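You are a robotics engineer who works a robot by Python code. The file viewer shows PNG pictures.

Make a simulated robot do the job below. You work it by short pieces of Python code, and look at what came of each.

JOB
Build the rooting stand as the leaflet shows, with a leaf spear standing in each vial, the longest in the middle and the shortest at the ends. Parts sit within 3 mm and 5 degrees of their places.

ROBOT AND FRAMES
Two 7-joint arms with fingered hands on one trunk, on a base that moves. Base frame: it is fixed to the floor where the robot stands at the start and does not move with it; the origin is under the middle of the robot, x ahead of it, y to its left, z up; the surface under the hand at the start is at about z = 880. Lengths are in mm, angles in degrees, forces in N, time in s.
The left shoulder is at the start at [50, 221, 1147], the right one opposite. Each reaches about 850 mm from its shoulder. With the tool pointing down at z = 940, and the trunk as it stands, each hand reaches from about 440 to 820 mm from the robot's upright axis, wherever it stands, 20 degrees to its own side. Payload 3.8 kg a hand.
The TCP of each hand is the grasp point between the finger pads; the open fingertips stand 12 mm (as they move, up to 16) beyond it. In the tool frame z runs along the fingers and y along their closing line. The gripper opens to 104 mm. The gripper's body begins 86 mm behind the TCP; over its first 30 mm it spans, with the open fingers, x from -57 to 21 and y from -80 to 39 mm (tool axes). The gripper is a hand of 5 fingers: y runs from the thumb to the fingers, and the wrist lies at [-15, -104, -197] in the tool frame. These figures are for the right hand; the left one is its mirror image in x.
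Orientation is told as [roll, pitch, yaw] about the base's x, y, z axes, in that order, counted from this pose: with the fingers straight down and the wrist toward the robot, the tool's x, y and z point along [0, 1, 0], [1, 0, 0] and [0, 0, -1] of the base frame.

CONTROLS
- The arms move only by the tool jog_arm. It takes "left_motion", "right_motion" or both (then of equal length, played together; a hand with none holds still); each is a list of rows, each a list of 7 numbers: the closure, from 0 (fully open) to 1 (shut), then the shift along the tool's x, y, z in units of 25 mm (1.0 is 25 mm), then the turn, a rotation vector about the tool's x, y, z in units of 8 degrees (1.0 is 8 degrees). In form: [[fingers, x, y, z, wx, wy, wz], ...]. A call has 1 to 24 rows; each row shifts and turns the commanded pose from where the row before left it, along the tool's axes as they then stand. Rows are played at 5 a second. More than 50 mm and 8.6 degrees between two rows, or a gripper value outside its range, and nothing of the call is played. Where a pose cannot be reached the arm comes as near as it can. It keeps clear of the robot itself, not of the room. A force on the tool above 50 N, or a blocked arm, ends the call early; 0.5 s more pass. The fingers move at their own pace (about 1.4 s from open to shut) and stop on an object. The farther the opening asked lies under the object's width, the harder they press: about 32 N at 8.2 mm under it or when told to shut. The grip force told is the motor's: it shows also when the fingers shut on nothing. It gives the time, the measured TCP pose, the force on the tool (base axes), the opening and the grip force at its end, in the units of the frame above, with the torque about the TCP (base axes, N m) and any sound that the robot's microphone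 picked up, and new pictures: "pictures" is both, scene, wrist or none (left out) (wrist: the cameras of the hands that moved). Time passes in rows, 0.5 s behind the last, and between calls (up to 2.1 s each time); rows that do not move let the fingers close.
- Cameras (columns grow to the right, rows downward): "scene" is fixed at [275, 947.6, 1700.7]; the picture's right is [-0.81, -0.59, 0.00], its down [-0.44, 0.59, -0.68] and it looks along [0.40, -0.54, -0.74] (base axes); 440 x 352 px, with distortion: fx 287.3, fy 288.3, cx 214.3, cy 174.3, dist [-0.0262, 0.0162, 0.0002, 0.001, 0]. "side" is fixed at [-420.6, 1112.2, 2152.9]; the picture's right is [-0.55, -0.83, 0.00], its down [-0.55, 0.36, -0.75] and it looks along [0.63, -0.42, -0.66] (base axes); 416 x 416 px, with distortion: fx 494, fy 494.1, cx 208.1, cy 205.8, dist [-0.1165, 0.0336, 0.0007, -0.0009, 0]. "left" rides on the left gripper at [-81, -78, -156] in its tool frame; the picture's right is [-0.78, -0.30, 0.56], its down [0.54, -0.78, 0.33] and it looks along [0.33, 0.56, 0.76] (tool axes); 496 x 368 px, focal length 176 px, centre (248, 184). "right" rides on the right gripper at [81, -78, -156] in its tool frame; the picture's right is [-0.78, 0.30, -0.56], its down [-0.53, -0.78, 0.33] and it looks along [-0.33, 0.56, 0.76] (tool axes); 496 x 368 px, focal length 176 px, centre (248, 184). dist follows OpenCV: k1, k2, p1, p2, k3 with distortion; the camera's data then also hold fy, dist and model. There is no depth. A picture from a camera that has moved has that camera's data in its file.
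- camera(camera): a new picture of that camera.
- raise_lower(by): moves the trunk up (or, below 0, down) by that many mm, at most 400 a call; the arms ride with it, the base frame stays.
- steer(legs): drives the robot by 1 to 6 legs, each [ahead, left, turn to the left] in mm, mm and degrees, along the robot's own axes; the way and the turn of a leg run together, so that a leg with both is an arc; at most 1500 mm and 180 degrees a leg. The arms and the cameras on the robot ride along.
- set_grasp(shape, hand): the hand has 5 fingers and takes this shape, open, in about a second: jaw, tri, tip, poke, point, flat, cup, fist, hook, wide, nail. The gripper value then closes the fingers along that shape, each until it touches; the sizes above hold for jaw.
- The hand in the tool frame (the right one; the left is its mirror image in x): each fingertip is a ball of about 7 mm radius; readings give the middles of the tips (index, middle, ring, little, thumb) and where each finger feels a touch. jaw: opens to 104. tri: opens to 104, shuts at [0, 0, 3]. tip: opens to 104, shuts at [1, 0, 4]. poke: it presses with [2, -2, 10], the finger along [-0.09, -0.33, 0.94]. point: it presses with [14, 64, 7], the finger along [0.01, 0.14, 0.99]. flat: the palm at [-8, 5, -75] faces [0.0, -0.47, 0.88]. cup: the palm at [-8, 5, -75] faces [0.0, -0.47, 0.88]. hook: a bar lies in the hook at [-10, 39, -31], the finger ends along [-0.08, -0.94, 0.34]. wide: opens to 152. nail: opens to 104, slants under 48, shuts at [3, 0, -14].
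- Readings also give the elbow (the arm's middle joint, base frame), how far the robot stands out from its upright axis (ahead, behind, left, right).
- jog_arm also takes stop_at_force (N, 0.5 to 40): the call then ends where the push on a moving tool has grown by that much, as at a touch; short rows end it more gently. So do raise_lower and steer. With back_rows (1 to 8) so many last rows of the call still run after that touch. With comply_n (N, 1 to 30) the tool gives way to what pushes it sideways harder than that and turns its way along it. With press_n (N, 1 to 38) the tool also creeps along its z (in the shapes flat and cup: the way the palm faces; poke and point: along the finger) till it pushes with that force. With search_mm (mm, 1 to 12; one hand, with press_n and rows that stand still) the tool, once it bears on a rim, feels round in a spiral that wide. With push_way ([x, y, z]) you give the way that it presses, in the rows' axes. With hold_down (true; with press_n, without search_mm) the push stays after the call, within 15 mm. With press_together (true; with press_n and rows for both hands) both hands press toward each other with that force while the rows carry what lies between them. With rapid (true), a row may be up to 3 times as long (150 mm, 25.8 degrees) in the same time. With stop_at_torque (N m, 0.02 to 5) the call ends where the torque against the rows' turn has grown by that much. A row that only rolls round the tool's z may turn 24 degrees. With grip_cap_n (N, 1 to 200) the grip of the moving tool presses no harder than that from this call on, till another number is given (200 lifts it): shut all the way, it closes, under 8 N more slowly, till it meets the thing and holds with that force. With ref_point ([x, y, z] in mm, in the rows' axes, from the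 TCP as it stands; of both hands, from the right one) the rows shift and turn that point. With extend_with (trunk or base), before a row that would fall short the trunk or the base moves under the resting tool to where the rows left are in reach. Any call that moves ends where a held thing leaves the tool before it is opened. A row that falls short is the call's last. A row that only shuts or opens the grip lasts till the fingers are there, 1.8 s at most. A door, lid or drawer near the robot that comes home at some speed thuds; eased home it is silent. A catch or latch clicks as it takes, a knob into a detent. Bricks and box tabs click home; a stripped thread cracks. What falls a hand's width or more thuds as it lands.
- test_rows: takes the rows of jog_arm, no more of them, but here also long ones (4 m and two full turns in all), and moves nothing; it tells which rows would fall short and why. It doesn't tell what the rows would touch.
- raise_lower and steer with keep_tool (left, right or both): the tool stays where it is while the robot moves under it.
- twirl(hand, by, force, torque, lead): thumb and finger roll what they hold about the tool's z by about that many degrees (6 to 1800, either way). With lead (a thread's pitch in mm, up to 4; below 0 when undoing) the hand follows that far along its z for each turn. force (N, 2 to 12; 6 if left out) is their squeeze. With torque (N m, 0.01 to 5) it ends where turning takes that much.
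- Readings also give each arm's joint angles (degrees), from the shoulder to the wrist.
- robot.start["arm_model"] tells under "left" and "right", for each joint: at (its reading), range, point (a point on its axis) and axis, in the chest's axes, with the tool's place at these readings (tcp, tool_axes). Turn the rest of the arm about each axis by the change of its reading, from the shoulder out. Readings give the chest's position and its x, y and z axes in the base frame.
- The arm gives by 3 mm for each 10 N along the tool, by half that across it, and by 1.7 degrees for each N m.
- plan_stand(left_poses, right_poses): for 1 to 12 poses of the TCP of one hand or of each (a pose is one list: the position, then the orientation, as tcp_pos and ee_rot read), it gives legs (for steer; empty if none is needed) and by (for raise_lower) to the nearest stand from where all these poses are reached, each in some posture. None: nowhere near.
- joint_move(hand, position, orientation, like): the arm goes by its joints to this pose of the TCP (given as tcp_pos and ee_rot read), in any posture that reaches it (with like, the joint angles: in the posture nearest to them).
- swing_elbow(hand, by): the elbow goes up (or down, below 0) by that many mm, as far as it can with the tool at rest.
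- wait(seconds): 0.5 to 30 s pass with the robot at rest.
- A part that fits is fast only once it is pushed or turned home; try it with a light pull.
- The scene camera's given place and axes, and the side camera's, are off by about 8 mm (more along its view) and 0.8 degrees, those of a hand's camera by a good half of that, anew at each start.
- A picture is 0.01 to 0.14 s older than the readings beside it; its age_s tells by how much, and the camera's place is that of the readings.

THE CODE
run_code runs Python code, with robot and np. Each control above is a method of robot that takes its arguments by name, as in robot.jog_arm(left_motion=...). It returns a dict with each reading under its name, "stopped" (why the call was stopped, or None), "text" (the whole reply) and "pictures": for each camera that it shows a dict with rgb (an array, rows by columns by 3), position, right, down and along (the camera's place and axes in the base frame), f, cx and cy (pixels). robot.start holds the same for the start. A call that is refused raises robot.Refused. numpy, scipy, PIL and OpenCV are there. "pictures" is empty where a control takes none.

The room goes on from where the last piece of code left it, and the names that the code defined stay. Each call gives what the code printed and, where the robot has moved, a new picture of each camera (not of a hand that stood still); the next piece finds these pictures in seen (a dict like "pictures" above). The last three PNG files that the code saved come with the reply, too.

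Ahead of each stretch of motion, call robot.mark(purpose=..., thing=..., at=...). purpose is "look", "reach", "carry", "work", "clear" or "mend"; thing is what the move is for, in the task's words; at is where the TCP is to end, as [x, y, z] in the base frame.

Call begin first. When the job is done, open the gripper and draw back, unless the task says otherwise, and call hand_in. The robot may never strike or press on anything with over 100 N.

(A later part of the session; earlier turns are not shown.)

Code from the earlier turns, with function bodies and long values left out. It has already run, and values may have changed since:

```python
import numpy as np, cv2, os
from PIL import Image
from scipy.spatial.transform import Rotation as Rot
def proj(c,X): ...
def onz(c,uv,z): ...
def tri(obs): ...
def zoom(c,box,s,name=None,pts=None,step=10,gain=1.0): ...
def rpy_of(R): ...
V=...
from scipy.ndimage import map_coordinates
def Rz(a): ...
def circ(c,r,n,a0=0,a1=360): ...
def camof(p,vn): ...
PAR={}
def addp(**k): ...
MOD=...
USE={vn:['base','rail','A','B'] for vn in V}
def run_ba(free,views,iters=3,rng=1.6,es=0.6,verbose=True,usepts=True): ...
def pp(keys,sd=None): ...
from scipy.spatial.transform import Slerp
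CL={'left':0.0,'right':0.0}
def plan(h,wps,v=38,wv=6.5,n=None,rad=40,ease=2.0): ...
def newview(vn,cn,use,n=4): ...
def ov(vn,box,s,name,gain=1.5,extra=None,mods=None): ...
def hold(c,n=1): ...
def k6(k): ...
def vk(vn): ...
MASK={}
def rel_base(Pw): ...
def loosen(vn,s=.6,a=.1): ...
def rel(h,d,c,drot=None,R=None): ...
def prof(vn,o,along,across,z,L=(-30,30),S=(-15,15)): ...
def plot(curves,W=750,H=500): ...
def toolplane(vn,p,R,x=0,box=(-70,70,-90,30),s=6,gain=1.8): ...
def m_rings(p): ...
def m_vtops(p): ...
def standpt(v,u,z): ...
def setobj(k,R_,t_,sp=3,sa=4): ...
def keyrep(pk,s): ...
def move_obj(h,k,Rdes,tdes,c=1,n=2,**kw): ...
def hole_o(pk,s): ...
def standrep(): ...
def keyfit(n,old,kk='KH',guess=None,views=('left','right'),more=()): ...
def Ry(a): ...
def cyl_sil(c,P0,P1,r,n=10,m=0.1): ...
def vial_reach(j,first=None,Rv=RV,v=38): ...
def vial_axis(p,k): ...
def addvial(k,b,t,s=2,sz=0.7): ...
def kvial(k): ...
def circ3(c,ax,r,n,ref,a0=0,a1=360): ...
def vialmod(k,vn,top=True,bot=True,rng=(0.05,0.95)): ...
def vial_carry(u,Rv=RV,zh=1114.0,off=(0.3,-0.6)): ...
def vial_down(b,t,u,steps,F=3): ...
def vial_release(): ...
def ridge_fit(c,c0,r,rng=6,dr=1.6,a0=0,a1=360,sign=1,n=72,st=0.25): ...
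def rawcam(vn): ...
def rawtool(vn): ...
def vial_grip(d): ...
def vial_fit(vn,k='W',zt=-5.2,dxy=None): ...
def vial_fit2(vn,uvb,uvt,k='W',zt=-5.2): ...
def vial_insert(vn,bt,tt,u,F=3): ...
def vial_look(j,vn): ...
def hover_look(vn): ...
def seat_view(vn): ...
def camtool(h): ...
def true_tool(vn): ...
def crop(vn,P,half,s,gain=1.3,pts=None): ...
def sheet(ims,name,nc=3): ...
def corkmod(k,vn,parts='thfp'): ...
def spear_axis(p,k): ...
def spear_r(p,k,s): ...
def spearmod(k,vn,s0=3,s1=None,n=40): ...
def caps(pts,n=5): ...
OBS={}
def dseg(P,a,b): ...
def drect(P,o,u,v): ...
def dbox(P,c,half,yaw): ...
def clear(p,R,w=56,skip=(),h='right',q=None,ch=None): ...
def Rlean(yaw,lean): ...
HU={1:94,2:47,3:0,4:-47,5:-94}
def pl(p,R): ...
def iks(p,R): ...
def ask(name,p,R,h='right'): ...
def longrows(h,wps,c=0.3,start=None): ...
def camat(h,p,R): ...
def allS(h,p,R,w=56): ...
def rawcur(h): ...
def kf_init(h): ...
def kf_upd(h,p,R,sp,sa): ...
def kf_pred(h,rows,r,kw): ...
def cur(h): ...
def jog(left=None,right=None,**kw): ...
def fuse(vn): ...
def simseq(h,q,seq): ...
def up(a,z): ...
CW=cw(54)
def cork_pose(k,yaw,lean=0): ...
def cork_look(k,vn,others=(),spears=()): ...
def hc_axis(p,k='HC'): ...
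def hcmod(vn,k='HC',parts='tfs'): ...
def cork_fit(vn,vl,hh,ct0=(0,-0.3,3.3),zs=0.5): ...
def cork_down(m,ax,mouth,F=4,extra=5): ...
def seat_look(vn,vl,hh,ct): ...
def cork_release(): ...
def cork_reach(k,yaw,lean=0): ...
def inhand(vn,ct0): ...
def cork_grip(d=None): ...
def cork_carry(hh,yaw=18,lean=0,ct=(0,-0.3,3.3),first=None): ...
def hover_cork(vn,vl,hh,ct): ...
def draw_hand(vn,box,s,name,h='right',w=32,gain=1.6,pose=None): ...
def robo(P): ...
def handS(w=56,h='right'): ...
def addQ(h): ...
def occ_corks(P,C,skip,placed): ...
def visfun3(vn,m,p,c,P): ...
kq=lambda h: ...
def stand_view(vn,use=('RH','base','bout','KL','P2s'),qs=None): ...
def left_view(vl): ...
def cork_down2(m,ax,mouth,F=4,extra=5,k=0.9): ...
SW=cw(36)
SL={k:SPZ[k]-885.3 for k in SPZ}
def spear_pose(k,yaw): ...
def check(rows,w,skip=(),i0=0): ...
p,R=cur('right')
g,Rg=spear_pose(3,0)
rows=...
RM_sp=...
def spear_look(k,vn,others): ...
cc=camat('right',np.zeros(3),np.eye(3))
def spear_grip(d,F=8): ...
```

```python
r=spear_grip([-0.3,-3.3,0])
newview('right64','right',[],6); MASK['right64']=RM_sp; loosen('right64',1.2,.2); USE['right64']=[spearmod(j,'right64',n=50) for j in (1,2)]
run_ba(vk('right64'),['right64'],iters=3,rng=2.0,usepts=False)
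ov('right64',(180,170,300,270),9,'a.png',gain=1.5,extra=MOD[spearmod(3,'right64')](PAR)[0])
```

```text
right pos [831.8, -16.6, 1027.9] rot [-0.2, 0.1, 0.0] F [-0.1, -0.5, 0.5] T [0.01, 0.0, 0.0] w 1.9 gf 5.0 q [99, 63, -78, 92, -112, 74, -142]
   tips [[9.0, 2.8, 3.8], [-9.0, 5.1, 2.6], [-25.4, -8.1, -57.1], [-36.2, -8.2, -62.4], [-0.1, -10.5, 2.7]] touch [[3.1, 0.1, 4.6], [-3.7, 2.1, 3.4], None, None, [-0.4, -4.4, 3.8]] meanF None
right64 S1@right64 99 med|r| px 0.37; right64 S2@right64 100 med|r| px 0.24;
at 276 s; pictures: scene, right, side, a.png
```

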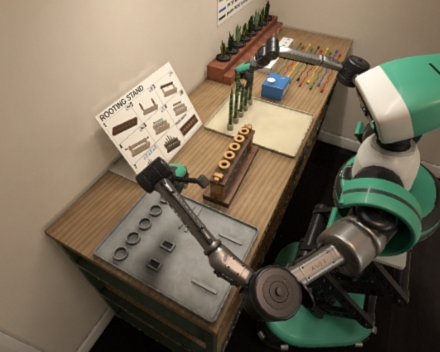

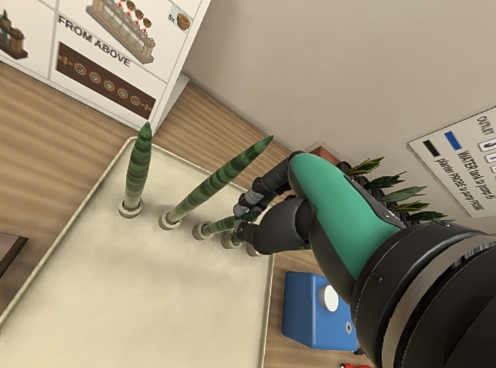

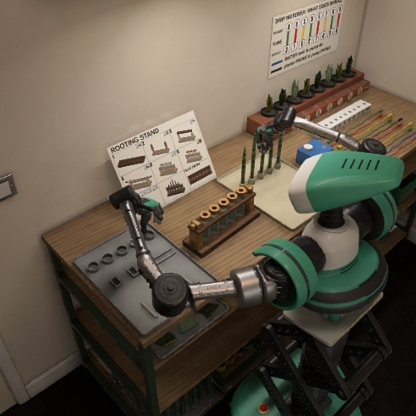

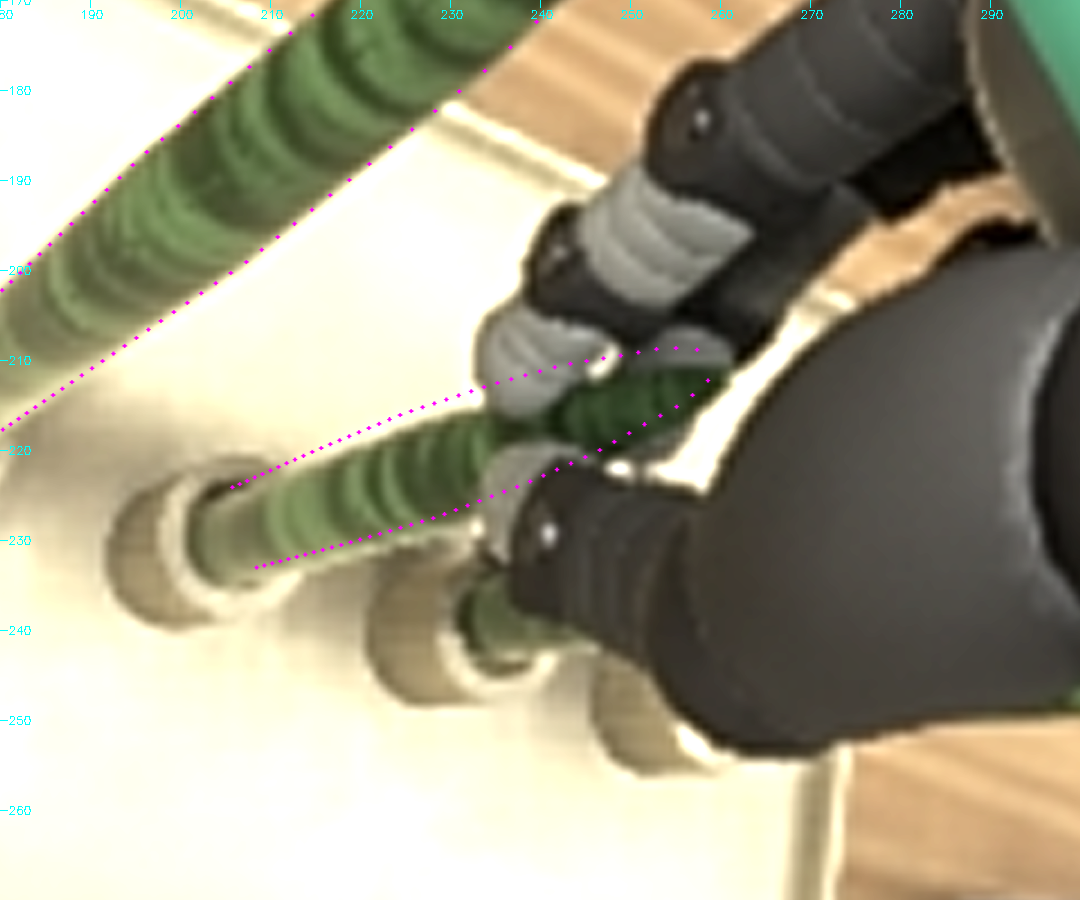

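```python
ZC=904.7+108.55+5.75
def spear_carry(k,hh,yaw,off=(0.3,-0.3),back=True,name='leaf spear'):
    p,R=cur('right'); Rh=Rlean(yaw,0); hang=p[2]-885.3; Q=np.array([PAR[f'Q{hh}x'],PAR[f'Q{hh}y']])
    tgt=np.r_[Q,ZC+10+hang]-Rh@np.array([off[0],off[1],0]); zt=tgt[2]+16
    robot.mark(purpose='carry',thing=name,at=[float(x) for x in tgt-[0,0,138]])
    sl=Slerp([0,1],Rot.from_matrix([R,Rh]))
    w1=np.r_[p[:2],p[2]+75]; w2=np.array([p[0]-80,p[1]+8,p[2]+125]); w3=np.r_[w2[:2]+(tgt[:2]-w2[:2])*0.35,zt]
    rows=plan('right',[(w1,None,1),(w2,sl(0.1).as_matrix(),1),(w3,sl(0.45).as_matrix(),1),(np.r_[tgt[:2],zt],Rh,1),(tgt,Rh,1)],v=30,rad=[35,45,60,15],ease=3.5)
    for rw in rows: rw[0]=1.0
    dm=[]
    for q,Qq in plan.poses:
        P=np.array([q-[0,0,s] for s in np.linspace(0,hang,25)]); dm.append(min((round(float(f(P).min()-7.5),1),o) for o,f in OBS.items() if o not in(f'S{k}','table')))
    print('spear clearance',min(dm[:-3]),dm[-3:]); print([np.round(q).astype(int).tolist() for q,Qq in plan.poses[:7]])
    check(rows,6,(f'S{k}',)); return rows,hang
rows,hang=spear_carry(3,1,28,name='short leaf spear')
```

```text
spear clearance (18.9, 'corks') [(14.4, 'corks'), (4.2, 'corks'), (2.5, 'corks')]
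[[832, -16, 1031], [832, -16, 1043], [832, -16, 1066], [828, -15, 1094], [811, -13, 1117], [787, -11, 1132], [764, -2, 1147]]
24 rows (20.4, 'ring', 'S4')
q end [ 119.   11.  -74.   88. -102.   91. -123.] min [ 100.   11.  -77.   87. -112.   74. -145.] max [ 120.   65.  -70.  103.  -99.   96. -123.]
every row is in reach
at 276 s; pictures: scene, side
```

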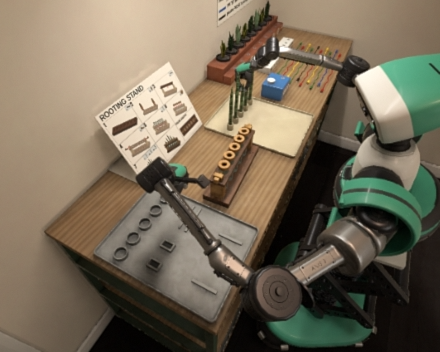

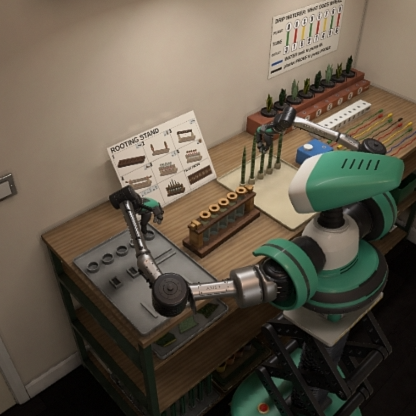

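```python
r=jog(right=rows)
stand_view('right65'); left_view('left65')
zoom(V['right65'][1],(170,180,290,280),9,'a.png',gain=1.6)
zoom(V['left65'][1],(170,0,320,130),7,'b.png',gain=1.6)
```

```text
right pos [640.8, 396.0, 1172.9] rot [0.5, 0.2, 27.8] F [-0.8, 0.2, 0.3] T [0.0, 0.02, 0.05] w 0.1 gf 5.7 q [117, 12, -73, 89, -103, 91, -122]
   tips [[9.0, 2.8, 3.8], [-9.1, 3.7, 3.2], [-24.0, -3.8, -65.0], [-37.4, -5.0, -70.3], [-1.3, -7.5, 2.4]] touch [[3.2, 0.7, 4.2], [-4.1, 1.7, 5.0], None, None, [-0.2, -3.8, 2.7]] meanF None
   kf innov [-0.6  0.  -0. ] [ 0.35  0.41 -0.2 ] est [ 641.3  395.9 1173.1] [ 0.1   0.04 27.97]
right65 RH 84 med|r| px 0.2; right65 base 24 med|r| px 0.23; right65 bout 41 med|r| px 0.09; right65 KL 65 med|r| px 0.31; right65 P2s 55 med|r| px 0.3; right65 Q1@right65 47 med|r| px 0.2; right65 Q2@right65 35 med|r| px 0.19; right65 Q3@right65 29 med|r| px 0.11; right65 Q4@right65 48 med|r| px 0.14; right65 Q5@right65 44 med|r| px 0.18; 
   cam innov [-0.5 -0.5  0.4] [ 0.27  0.33 -0.06] est [ 641.1  395.7 1173.4] [ 0.24  0.09 27.96]
at 281 s; pictures: scene, right, side, a.png, b.png
```

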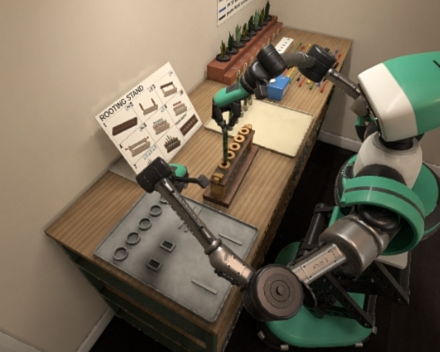

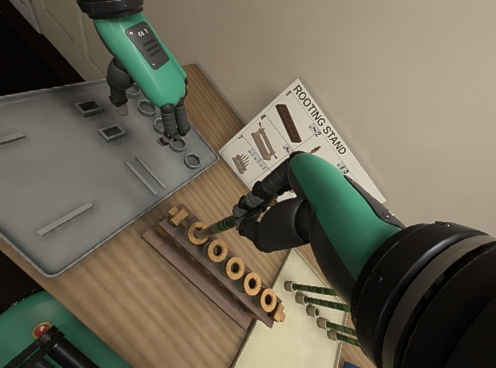

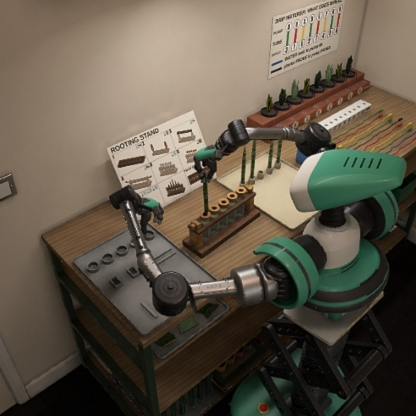

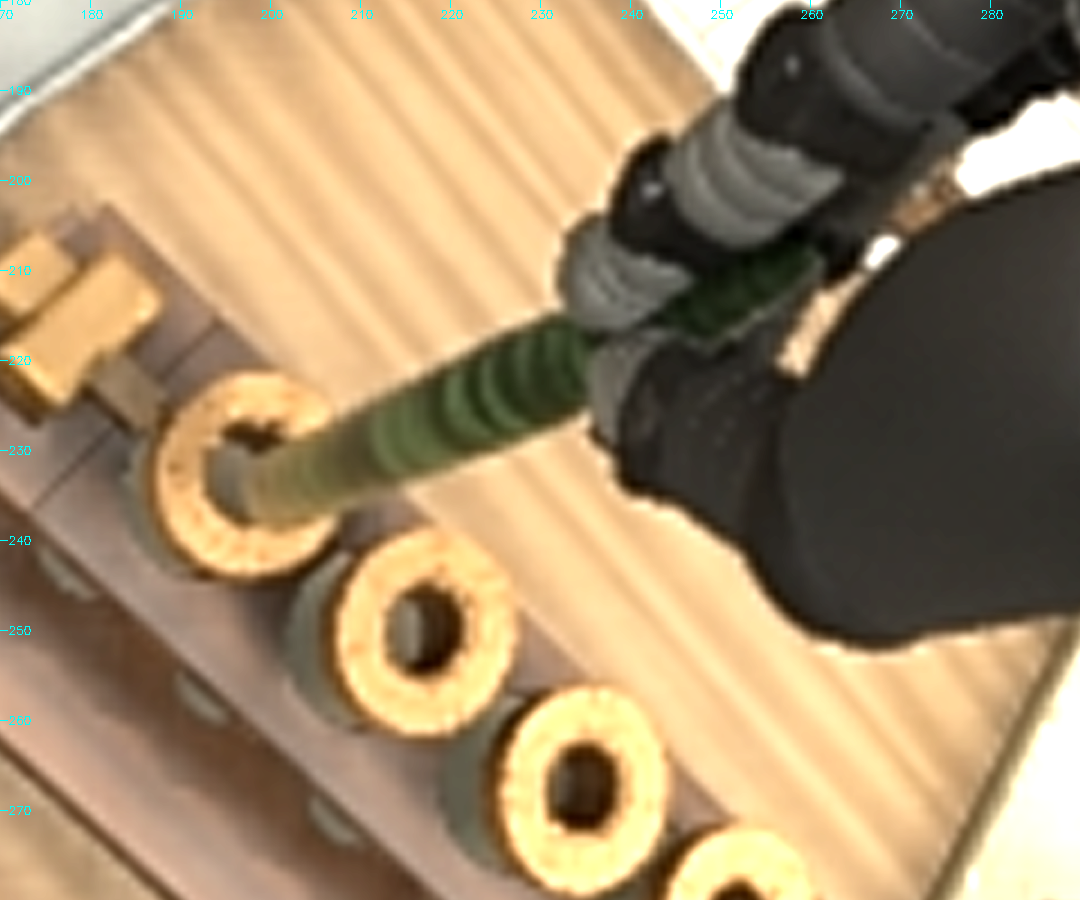

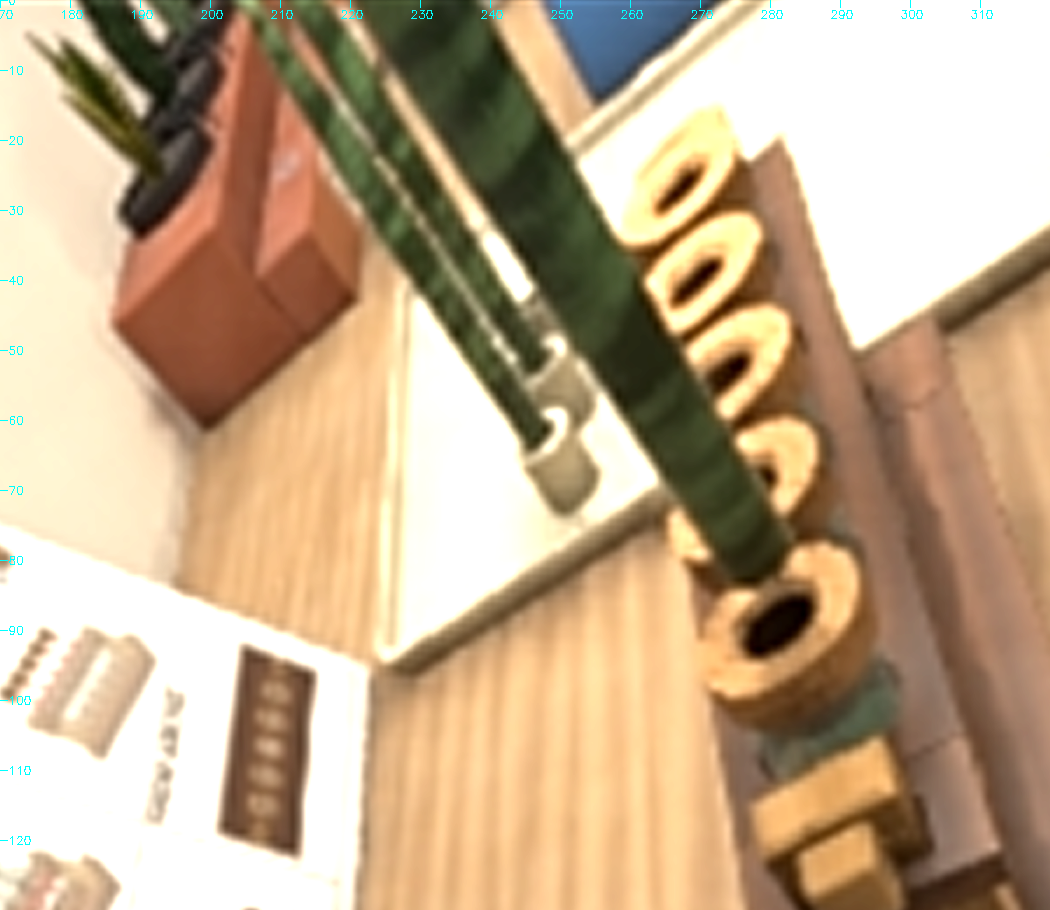

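```python
def hs_axis(p):
    b=np.array([p['HSbx'],p['HSby'],p['HSbz']]); ax=np.array([np.tan(np.radians(p['HSa'])),np.tan(np.radians(p['HSb'])),1.]); return b,ax/np.linalg.norm(ax)
def hsmod(k,vn,top):
    cp=camof(PAR,vn)['position']; S=np.linspace(3,top,36)
    def f(p):
        b,ax=hs_axis(p); e=np.cross(ax,cp-b); e/=np.linalg.norm(e); rr=np.minimum(spear_r(p,k,SL[k]-S),p['hsr']+S*p['hsk'])[:,None]; Q=b+ax*S[:,None]
        A=circ3(b,ax,p['hsr'],10,cp-b,-65,65)
        return np.vstack([Q+e*rr,Q-e*rr,A[0]]),np.vstack([np.tile(ax,(2*len(S),1)),A[1]])
    MOD['HS@'+vn]=f; return 'HS@'+vn
addp(hsr=(6.8,0.4),hsk=(0.012,0.01))
RM_sph=[[(232,200),(246,172),(290,148),(310,148),(400,200),(496,200),(496,368),(350,368),(310,258),(262,256),(234,236)]]
def spear_fit(k,vn,vl,hh,hang,uvr=None,uvl=None,extra=[]):
    pt,Rt=true_tool(vn); g=pt+Rt@np.array([0.5,1.0,3.5])
    b=g-[0,0,hang-3.5] if uvr is None else tri([(camof(PAR,vn),uvr),(camof(PAR,vl),uvl)])[0]
    a=(g-b)/(g-b)[2]; addp(HSbx=(b[0],3),HSby=(b[1],3),HSbz=(b[2],1.5),HSa=(np.degrees(np.arctan(a[0])),1),HSb=(np.degrees(np.arctan(a[1])),1))
    vs=[v for v in (vn,vl) if v]; sv={v:(list(USE[v]),MASK[v]) for v in vs}; MASK[vn]=RM_sph
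    for v in vs: USE[v]=[hsmod(k,v,hang-14)]
    ks=['HSbx','HSby','HSbz','HSa','HSb']
    sd=run_ba(ks+extra,vs,iters=5,rng=2.5,usepts=False)
    b,ax=hs_axis(PAR); gg=b+ax*(g[2]-b[2])/ax[2]; Q=np.array([PAR[f'Q{hh}x'],PAR[f'Q{hh}y'],ZC])
    print('foot-hole',np.round(b-Q,2),'grip-hole',np.round(gg-Q,2),'grip in tool',np.round(Rt.T@(gg-pt),2),'hang',round(pt[2]-b[2],1),'tilt',round(PAR['HSa'],2),round(PAR['HSb'],2),{a:round(float(v),2) for a,v in sd.items()})
    ims=[crop(v,b+ax*25,30,8,gain=1.7,pts=np.vstack([MOD['HS@'+v](PAR)[0],circ(Q,9,16)[0]])) for v in vs]+[crop(v,b+ax*25,30,8,gain=1.7) for v in vs]; sheet(ims,'a.png',2)
    for v in vs: USE[v],MASK[v]=sv[v]
    return b,ax
b,ax=spear_fit(3,'right65','left65',1,hang,(201.3,234.2),(278,78.7),extra=['hsr','hsk']); pp(['hsr','hsk'])
```

```text
right65 HS@right65 69 med|r| px 0.13; left65 HS@left65 68 med|r| px 0.16; 
foot-hole [-2.16 -3.58 12.09] grip-hole [  2.9   -0.46 151.01] grip in tool [-1.27  2.82  3.48] hang 142.4 tilt 2.09 1.29 {'HSbx': 0.27, 'HSby': 0.32, 'HSbz': 0.52, 'HSa': 0.23, 'HSb': 0.25, 'hsr': 0.33, 'hsk': 0.01}
hsr=7.23, hsk=0.01
at 281 s; pictures: a.png
```

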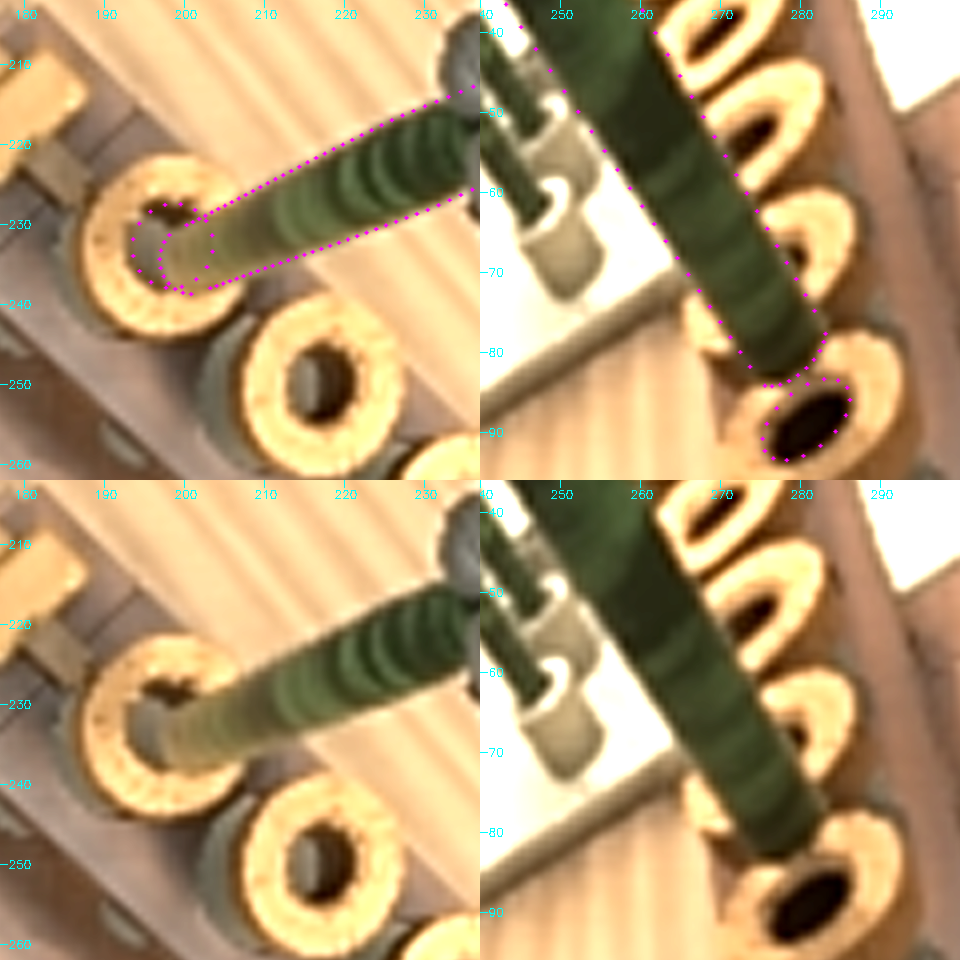

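```python
def spear_align(b,ax,hh,dz):
    p,R=cur('right'); w=np.cross(ax,[0,0,1.])
    if np.degrees(np.linalg.norm(w))<0.35: w=w*0
    D=Rot.from_rotvec(w).as_matrix(); Q=np.array([PAR[f'Q{hh}x'],PAR[f'Q{hh}y'],b[2]])
    d=Q+D@(p-b)-p; print('shift',np.round(d,2),'turn',np.round(np.degrees(w),2)); rows=[]; f0=0
    for f,z in ((0.45,0.2),(0.4,0.35),(0.15,0.45)):
        rows.append(rel('right',d*f+[0,0,-dz*z],CL['right'],np.degrees(w)*f,R=Rot.from_rotvec(w*f0).as_matrix()@R)); f0+=f
    return rows,D@R
def spear_down(b,ax,hh,F=2.5):
    gap=b[2]-ZC; rows,R2=spear_align(b,ax,hh,gap-5)
    rows+=[rel('right',[0,0,-s],CL['right'],R=R2) for s in [3,3,4,5]+[20.7]*5+[4,3,3]+[2]*6]
    z0=rawcur('right')[0][2]; r=jog(right=rows,stop_at_force=F); print('foot z',round(b[2]-(z0-rawcur('right')[0][2]),1)); return r
r=spear_down(b,ax,1)
stand_view('right66'); left_view('left66')
zoom(V['right66'][1],(170,170,290,280),8,'a.png',gain=1.8)
zoom(V['left66'][1],(220,20,340,160),7,'b.png',gain=1.8)
```

```text
shift [-3.02  0.38  0.02] turn [ 1.29 -2.09  0.  ]
right pos [637.9, 396.2, 1035.4] rot [0.4, -2.3, 27.9] F [-0.7, 0.1, 0.8] T [-0.06, 0.03, -0.01] w 0.1 gf 6.1 q [106, 17, -84, 104, -117, 81, -111]
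   tips [[9.2, 2.7, 4.3], [-9.1, 3.7, 3.2], [-24.0, -3.8, -65.0], [-37.4, -5.0, -70.3], [-0.7, -7.6, 3.2]] touch [[4.3, -0.9, 4.6], [-3.7, 1.6, 3.9], None, None, [0.2, -3.4, 2.3]] meanF None
   kf innov [-0.2  0.2  3.5] [-0.02  0.05 -0.05] est [ 638.   396.1 1035.3] [ 0.4  -2.34 27.95]
STOPPED stopped in row 18 (right hand): the force on the tool changed by as much as was asked; the commanded pose now lies on the row's line, as far along as the tool got
foot z 893.6
right66 RH 58 med|r| px 0.23; right66 base 44 med|r| px 0.22; right66 bout 41 med|r| px 0.08; right66 KL 68 med|r| px 0.43; right66 P2s 58 med|r| px 0.46; right66 Q1@right66 28 med|r| px 0.28; right66 Q2@right66 1 med|r| px 0.28; right66 Q3@right66 29 med|r| px 0.11; right66 Q4@right66 33 med|r| px 0.08; right66 Q5@right66 16 med|r| px 0.28; 
   cam innov [ 0.3  0.6 -0. ] [-0.01  0.01 -0.05] est [ 638.2  396.4 1035.3] [ 0.4  -2.35 27.93]
at 288 s; pictures: scene, right, side, a.png, b.png
```

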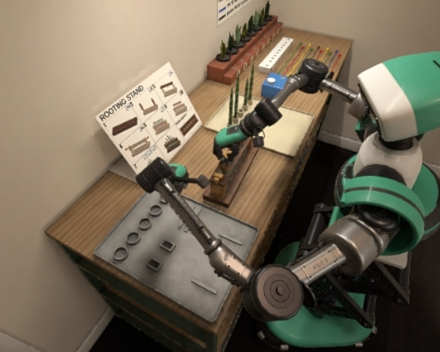

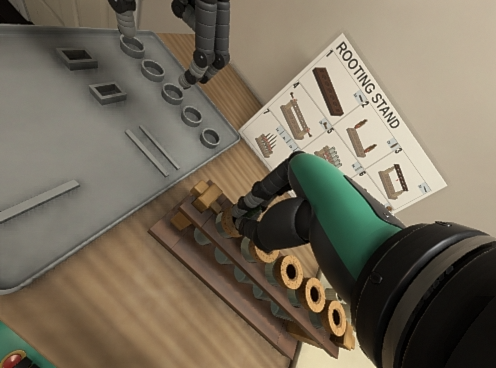

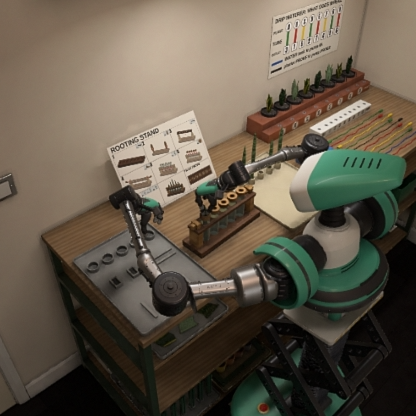

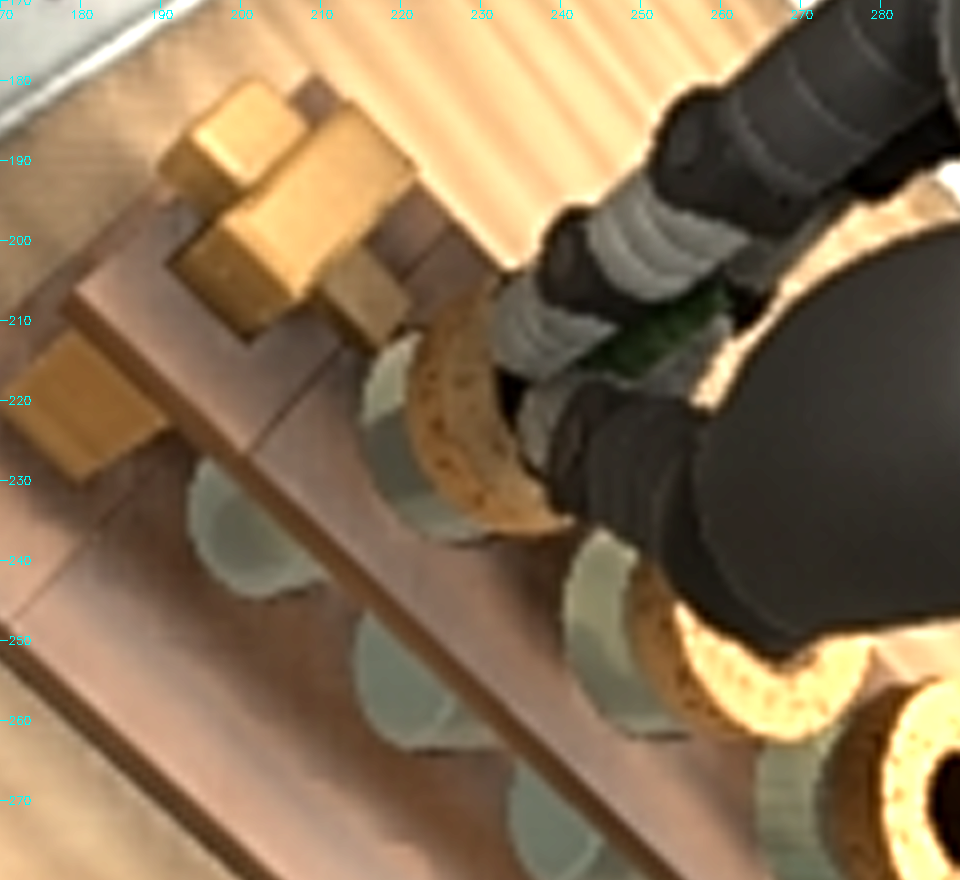

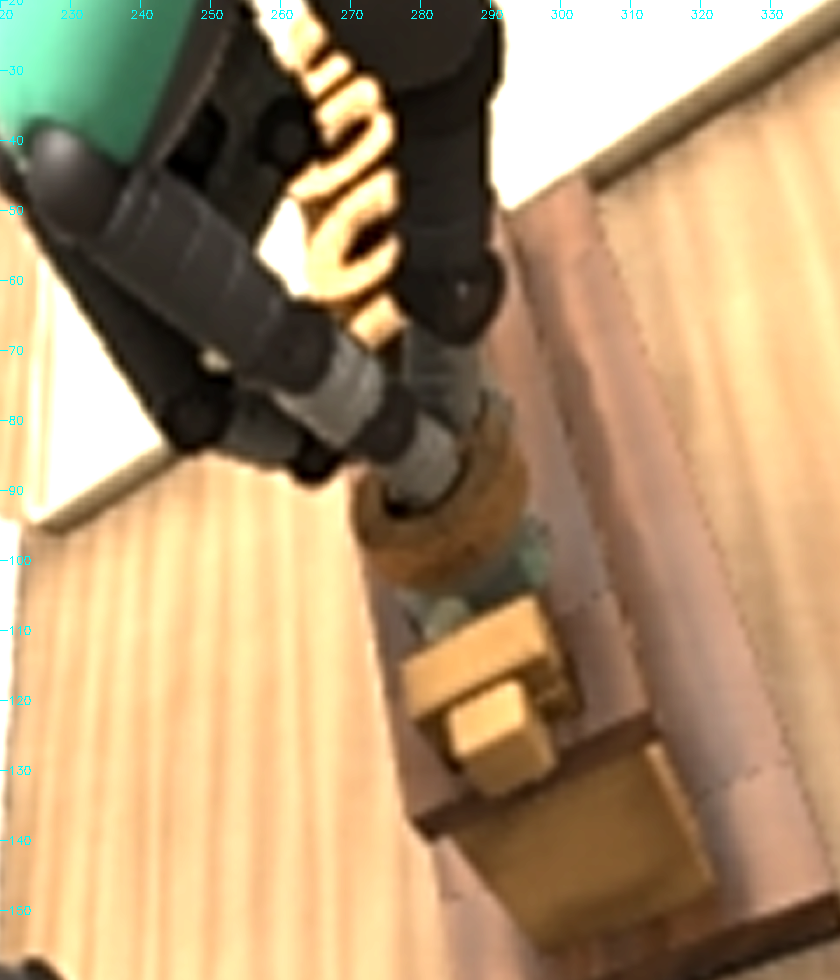

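```python
def foot_view(vn,hh,name='a.png'):
    c=camof(PAR,vn); X=standpt(0,HU[hh],892.5); Q=np.array([PAR[f'Q{hh}x'],PAR[f'Q{hh}y'],ZC])
    ex=np.vstack([circ(X,7.3,16)[0],circ(standpt(0,HU[hh],904.7),17.8,30)[0]]+[q[0] for q in cyl_sil(c,X,Q,7.3,14,0)])
    u=np.round(proj(c,X)[0]).astype(int); b=(u[0]-14,u[1]-18,u[0]+22,u[1]+14); g=c['rgbf']; sub=g[b[1]:b[3],b[0]:b[2]]
    lo,hi=np.percentile(sub,3),np.percentile(sub,97); im=np.clip((g-lo)/(hi-lo)*255,0,255).astype(np.uint8)
    Image.fromarray(np.hstack([zoom(im,b,14,None,pts=proj(c,ex)),zoom(im,b,14,None)])).save(name)
foot_view('right66',1)
```

```text
at 288 s; pictures: a.png
```

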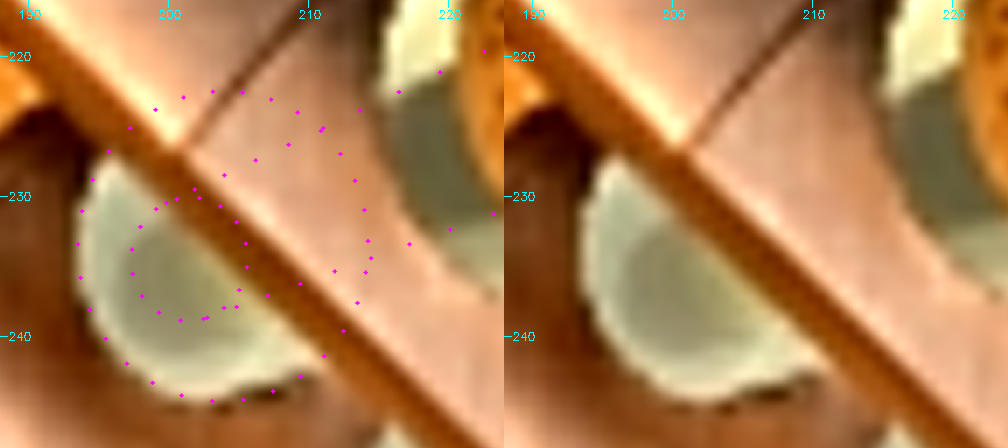

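```python
newview('right67','right',[],24); c=V['right67'][1]
Image.fromarray(np.hstack([zoom(V['right65'][1],(235,198,270,228),14,None,gain=3.0),zoom(c,(235,198,270,228),14,None,gain=3.0)])).save('a.png')
cr=camof(PAR,'right66')
for uv in [(200.3,237.3),(200.6,236.3),(201,235.3)]: print(np.round(rel_base(np.array(onz(cr,uv,893)).ravel())-[0,94,0],1))
newview('side67','side',[],24); newview('scene67','scene',[],24)
X=standpt(0,94,892.5); Q=np.array([PAR['Q1x'],PAR['Q1y'],ZC])
ims=[crop(v,standpt(0,80,940),18,14,gain=2.6,pts=np.array([X+(Q-X)*s for s in np.linspace(0.1,0.7,6)])) for v in('side67','scene67')]; sheet(ims,'b.png',2)
g=c['rgbf']; b=(188,222,214,248); sub=g[b[1]:b[3],b[0]:b[2]]; print(np.round(g[226:246,192:212,1]).astype(int))
```

```text
[ -5.1  -1.5 -11.7]
[ -3.5  -0.8 -11.7]
[ -1.9  -0.2 -11.7]
[[22 20 23 31 35 35 38 44 68 59 49 58 62 62 58 58 56 56 57 54]
 [22 22 19 31 46 35 36 38 41 45 62 62 61 61 60 61 58 58 58 55]
 [26 25 24 53 70 52 41 36 34 34 53 65 64 62 61 61 59 58 59 56]
 [30 25 28 70 69 64 52 40 36 34 35 53 66 64 62 61 59 58 58 56]
 [31 27 40 67 65 64 62 52 40 36 34 35 52 67 68 66 60 58 58 56]
 [32 33 60 66 63 63 64 62 50 39 36 33 35 51 70 72 63 60 58 57]
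 [34 33 60 64 62 62 61 58 52 44 38 35 33 33 50 71 66 62 60 58]
 [33 35 64 63 62 61 56 52 51 51 48 39 34 32 33 47 66 67 63 61]
 [33 35 64 63 61 56 51 51 51 51 54 51 39 35 33 31 44 65 65 62]
 [32 36 62 63 61 53 51 51 50 52 55 58 52 39 34 32 32 44 65 65]
 [32 35 60 63 61 53 51 51 50 52 55 55 59 52 39 35 33 32 44 65]
 [31 32 50 63 59 54 51 51 50 51 54 55 58 61 54 40 36 34 33 43]
 [30 29 33 63 61 55 52 51 51 51 53 55 57 60 64 57 42 36 35 33]
 [28 28 29 58 64 56 54 54 52 53 53 55 57 61 65 67 64 43 37 35]
 [28 29 27 41 63 61 56 56 54 54 54 56 57 60 65 70 69 61 44 37]
 [29 29 27 29 47 63 63 60 58 57 59 62 65 66 70 71 70 72 67 44]
 [33 31 29 32 37 55 65 67 66 66 66 66 68 72 75 72 70 66 66 60]
 [34 32 30 31 34 40 48 67 68 68 69 70 71 73 68 66 57 44 41 50]
 [37 35 33 33 35 38 40 50 61 68 70 69 64 48 39 30 31 41 39 45]
 [40 38 35 35 35 37 38 40 39 40 47 43 34 41 38 37 38 39 40 45]]
at 288 s; pictures: a.png, b.png
```

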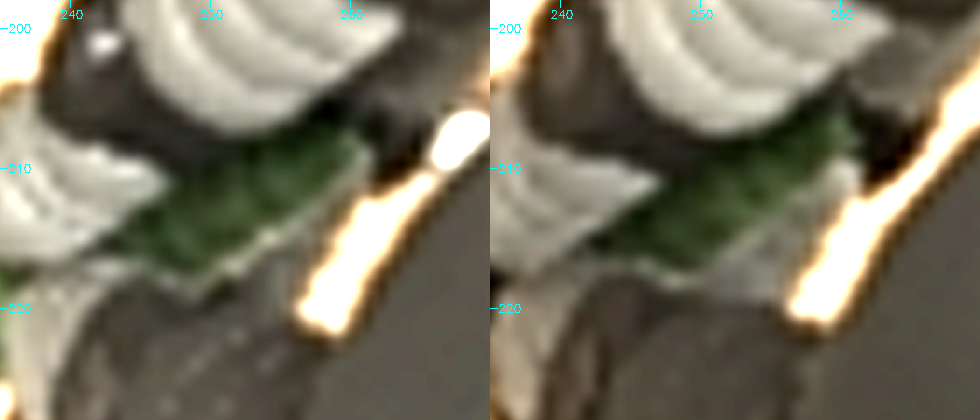

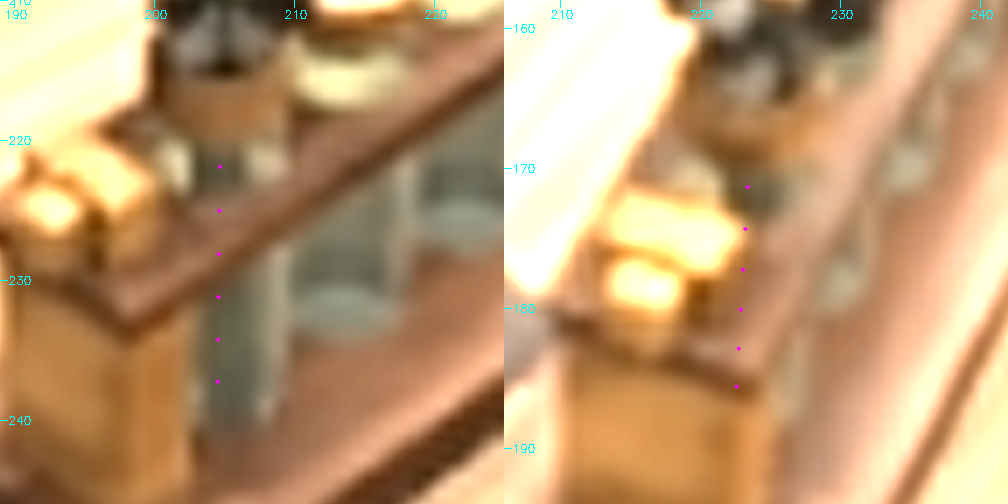

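```python
def foot_fix(dstand,hang,lift=0,down=6,F=2.0,gz=3.5):
    p,R=cur('right'); d=Rz(PAR['byaw'])@np.r_[dstand,0]; g=p+R@np.array([0,1.5,gz]); w=np.cross([0,0,-1.],d)/(hang-gz); D=Rot.from_rotvec(w).as_matrix(); dp=g+D@(p-g)-p
    print('turn',np.round(np.degrees(w),2),'shift',np.round(dp,2)); c=CL['right']; rows=[]
    if lift: rows.append(rel('right',[0,0,lift],c,R=R))
    rows.append(rel('right',dp,c,np.degrees(w),R=R)); n=int(np.ceil((lift+down)/1.8))
    rows+=[rel('right',[0,0,-(lift+down)/n],c,R=D@R) for i in range(n)]
    return jog(right=rows,stop_at_force=F)
robot.mark(purpose='carry',thing='short leaf spear',at=[float(x) for x in cur('right')[0]])
r=foot_fix([3.6,1.7],142.4,lift=2.5,down=4,F=2.5)
stand_view('right68'); foot_view('right68',1)
def foot_meas(vn,hh,z=893,name='b.png'):
    c=camof(PAR,vn); g=c['rgbf'][...,1:].mean(2); best=None; X0=standpt(0,HU[hh],z); d=c['position']-X0; a=np.degrees(np.arctan2(d[1],d[0]))
    Pin,Pout=[circ([0,0,0],rr,30,a-70,a+85)[0] for rr in (5.6,9.0)]; xs=np.arange(-7,7.01,0.25); S=np.zeros((len(xs),len(xs)))
    for i,x in enumerate(xs):
        for j,y in enumerate(xs):
            X=standpt(x,HU[hh]+y,z); f=lambda P:map_coordinates(g,proj(c,P+X).T[::-1],order=1); S[i,j]=np.mean(np.clip(f(Pout)-f(Pin),-3,12))
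    i,j=np.unravel_index(S.argmax(),S.shape); print('foot',xs[i],xs[j],round(S.max(),1)); return np.array([xs[i],xs[j]])
foot_meas('right66',1); foot_meas('right68',1)
```

```text
turn [ 0.98 -1.31  0.  ] shift [-0.08 -0.06 -0.05]
right pos [638.3, 396.1, 1035.3] rot [0.7, -4.1, 27.9] F [0.2, 0.4, 1.7] T [0.01, -0.04, 0.02] w 0.1 gf 6.9 q [105, 18, -84, 106, -119, 80, -110]
   tips [[8.7, 0.6, 4.0], [-9.1, 3.7, 3.2], [-24.0, -3.8, -65.0], [-37.4, -5.0, -70.3], [-0.5, -8.7, 2.5]] touch [[4.9, 0.3, 4.6], [-3.9, 0.9, 5.2], None, None, [0.3, -3.2, 3.2]] meanF None
   kf innov [ 0.2 -0.2  4. ] [ 0.1  -0.1  -0.01] est [ 638.2  396.3 1035.2] [ 0.66 -3.98 27.92]
STOPPED stopped in row 6 (right hand): the force on the tool changed by as much as was asked; the commanded pose now lies on the row's line, as far along as the tool got
right68 RH 64 med|r| px 0.22; right68 base 44 med|r| px 0.28; right68 bout 41 med|r| px 0.08; right68 KL 66 med|r| px 0.33; right68 P2s 59 med|r| px 0.41; right68 Q1@right68 33 med|r| px 0.31; right68 Q2@right68 1 med|r| px 0.78; right68 Q3@right68 31 med|r| px 0.15; right68 Q4@right68 34 med|r| px 0.12; right68 Q5@right68 13 med|r| px 0.21; 
   cam innov [ 0.7 -0.2 -0.3] [-0.01 -0.05 -0.05] est [ 638.4  396.2 1035. ] [ 0.65 -3.99 27.9 ]
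foot -3.5 -1.25 9.2
foot 2.0 5.25 10.0
at 290 s; pictures: scene, side, a.png
```

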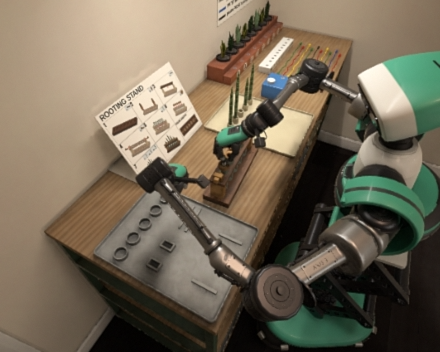

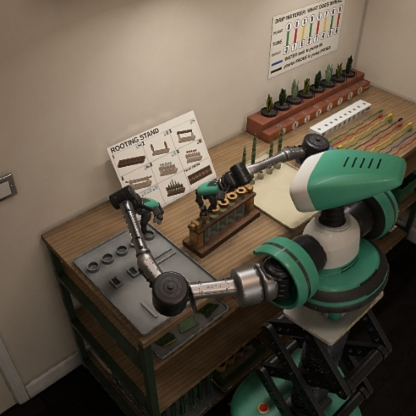

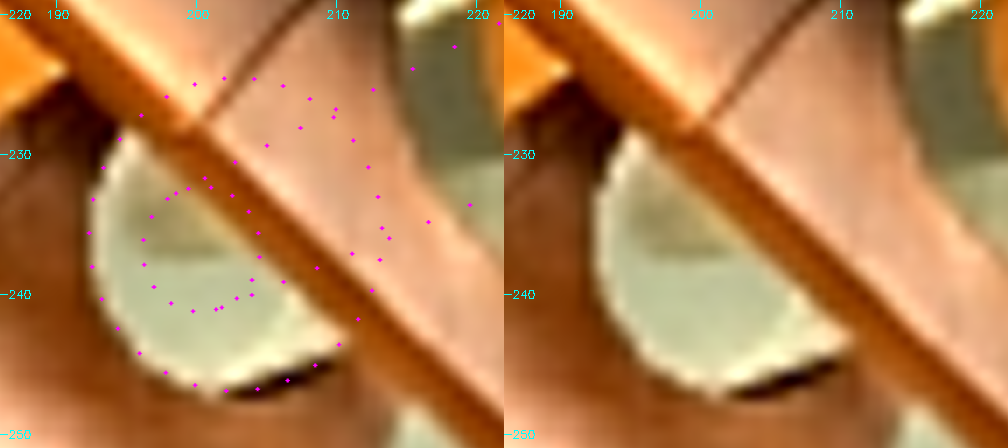

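```python
robot.mark(purpose='mend',thing='short leaf spear',at=[float(x) for x in cur('right')[0]+[0,0,2]])
r=jog(right=[rel('right',[0,0,2.8],1)])
stand_view('right69'); foot_view('right69',1); f=foot_meas('right69',1,z=895)
```

```text
right pos [639.3, 396.3, 1037.6] rot [0.7, -4.1, 27.9] F [0.8, -0.9, -0.6] T [0.0, 0.01, 0.02] w 0.1 gf 5.3 q [106, 18, -84, 106, -119, 80, -110]
   tips [[8.7, 0.6, 4.0], [-9.1, 3.7, 3.2], [-24.0, -3.8, -65.0], [-37.4, -5.0, -70.3], [-0.5, -8.7, 2.5]] touch [[4.2, -0.2, 4.6], [-3.7, 1.0, 4.1], None, None, [0.0, -3.4, 2.6]] meanF None
right69 RH 61 med|r| px 0.19; right69 base 44 med|r| px 0.25; right69 bout 41 med|r| px 0.06; right69 KL 65 med|r| px 0.42; right69 P2s 59 med|r| px 0.41; right69 Q1@right69 30 med|r| px 0.25; right69 Q3@right69 29 med|r| px 0.14; right69 Q4@right69 35 med|r| px 0.13; right69 Q5@right69 18 med|r| px 0.28; 
   cam innov [-0.2 -0.2  0. ] [ 0.02 -0.02  0.02] est [ 638.4  396.1 1037.8] [ 0.66 -3.99 27.91]
foot -0.5 5.5 12.0
at 291 s; pictures: scene, side, a.png
```

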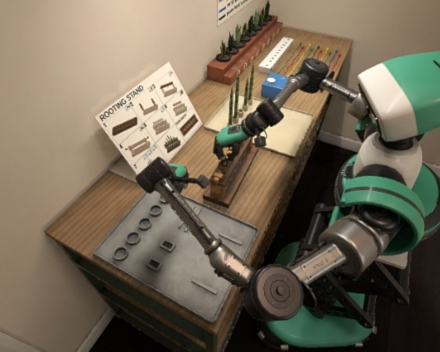

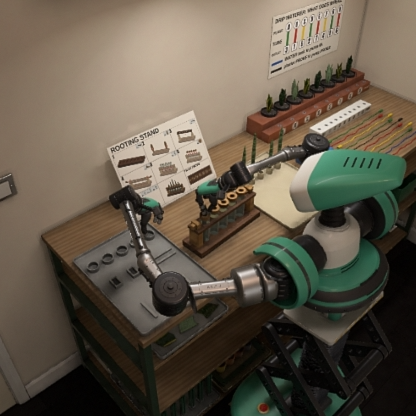

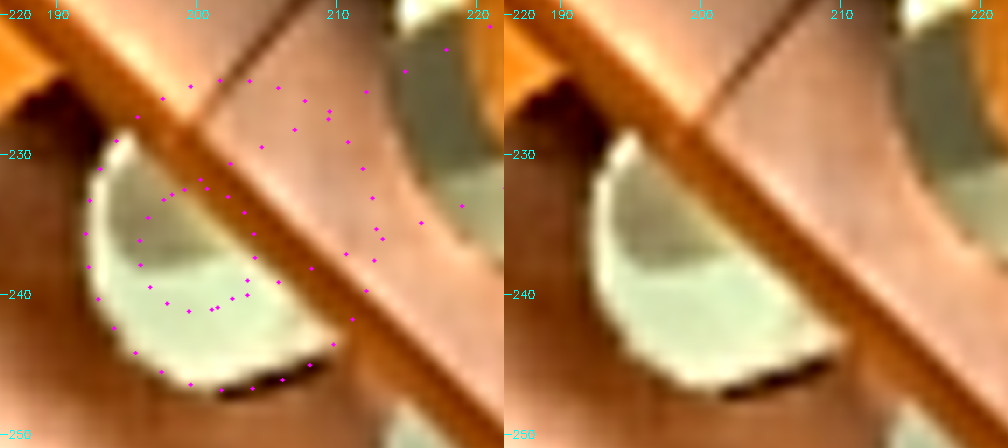

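```python
def foot_swing(dstand,hang,shift=(0,0),gz=3.5,dz=0):
    p,R=cur('right'); d=Rz(PAR['byaw'])@np.r_[dstand,0]; g=p+R@np.array([0,1.5,gz]); w=np.cross([0,0,-1.],d)/(hang-gz); D=Rot.from_rotvec(w).as_matrix(); dp=g+D@(p-g)-p+Rz(PAR['byaw'])@np.r_[shift,dz]
    print('turn',np.round(np.degrees(w),2),'shift',np.round(dp,2)); c=CL['right']
    return jog(right=[rel('right',dp/2,c,np.degrees(w)/2,R=R),rel('right',dp/2,c,np.degrees(w)/2,R=Rot.from_rotvec(w/2).as_matrix()@R)])
r=foot_swing([0.2,-5.5],142.4,shift=(0,0.3),dz=-0.8)
stand_view('right70'); foot_view('right70',1); f=foot_meas('right70',1,z=894.5)
```

```text
turn [-2.21 -0.54 -0.  ] shift [-0.09  0.42 -0.78]
right pos [637.6, 396.2, 1035.8] rot [-1.5, -3.6, 28.1] F [-0.1, 0.7, 0.4] T [-0.04, -0.04, -0.01] w 0.1 gf 4.8 q [106, 16, -85, 104, -119, 82, -110]
   tips [[8.7, 0.6, 4.0], [-9.1, 3.7, 3.2], [-24.0, -3.8, -65.0], [-37.4, -5.0, -70.3], [-0.5, -8.7, 2.5]] touch [[4.1, -0.3, 4.3], [-3.6, 1.4, 4.6], None, None, [0.0, -3.0, 3.3]] meanF None
right70 RH 62 med|r| px 0.22; right70 base 44 med|r| px 0.27; right70 bout 42 med|r| px 0.11; right70 KL 70 med|r| px 0.2; right70 P2s 57 med|r| px 0.34; right70 Q1@right70 25 med|r| px 0.16; right70 Q3@right70 30 med|r| px 0.11; right70 Q4@right70 41 med|r| px 0.1; right70 Q5@right70 22 med|r| px 0.16; 
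   cam innov [ 0.2 -0.2 -0.4] [ 0.12 -0.   -0.02] est [ 638.3  396.5 1036.9] [-1.53 -3.44 28.05]
foot -0.5 2.5 10.1
at 292 s; pictures: scene, side, a.png
```

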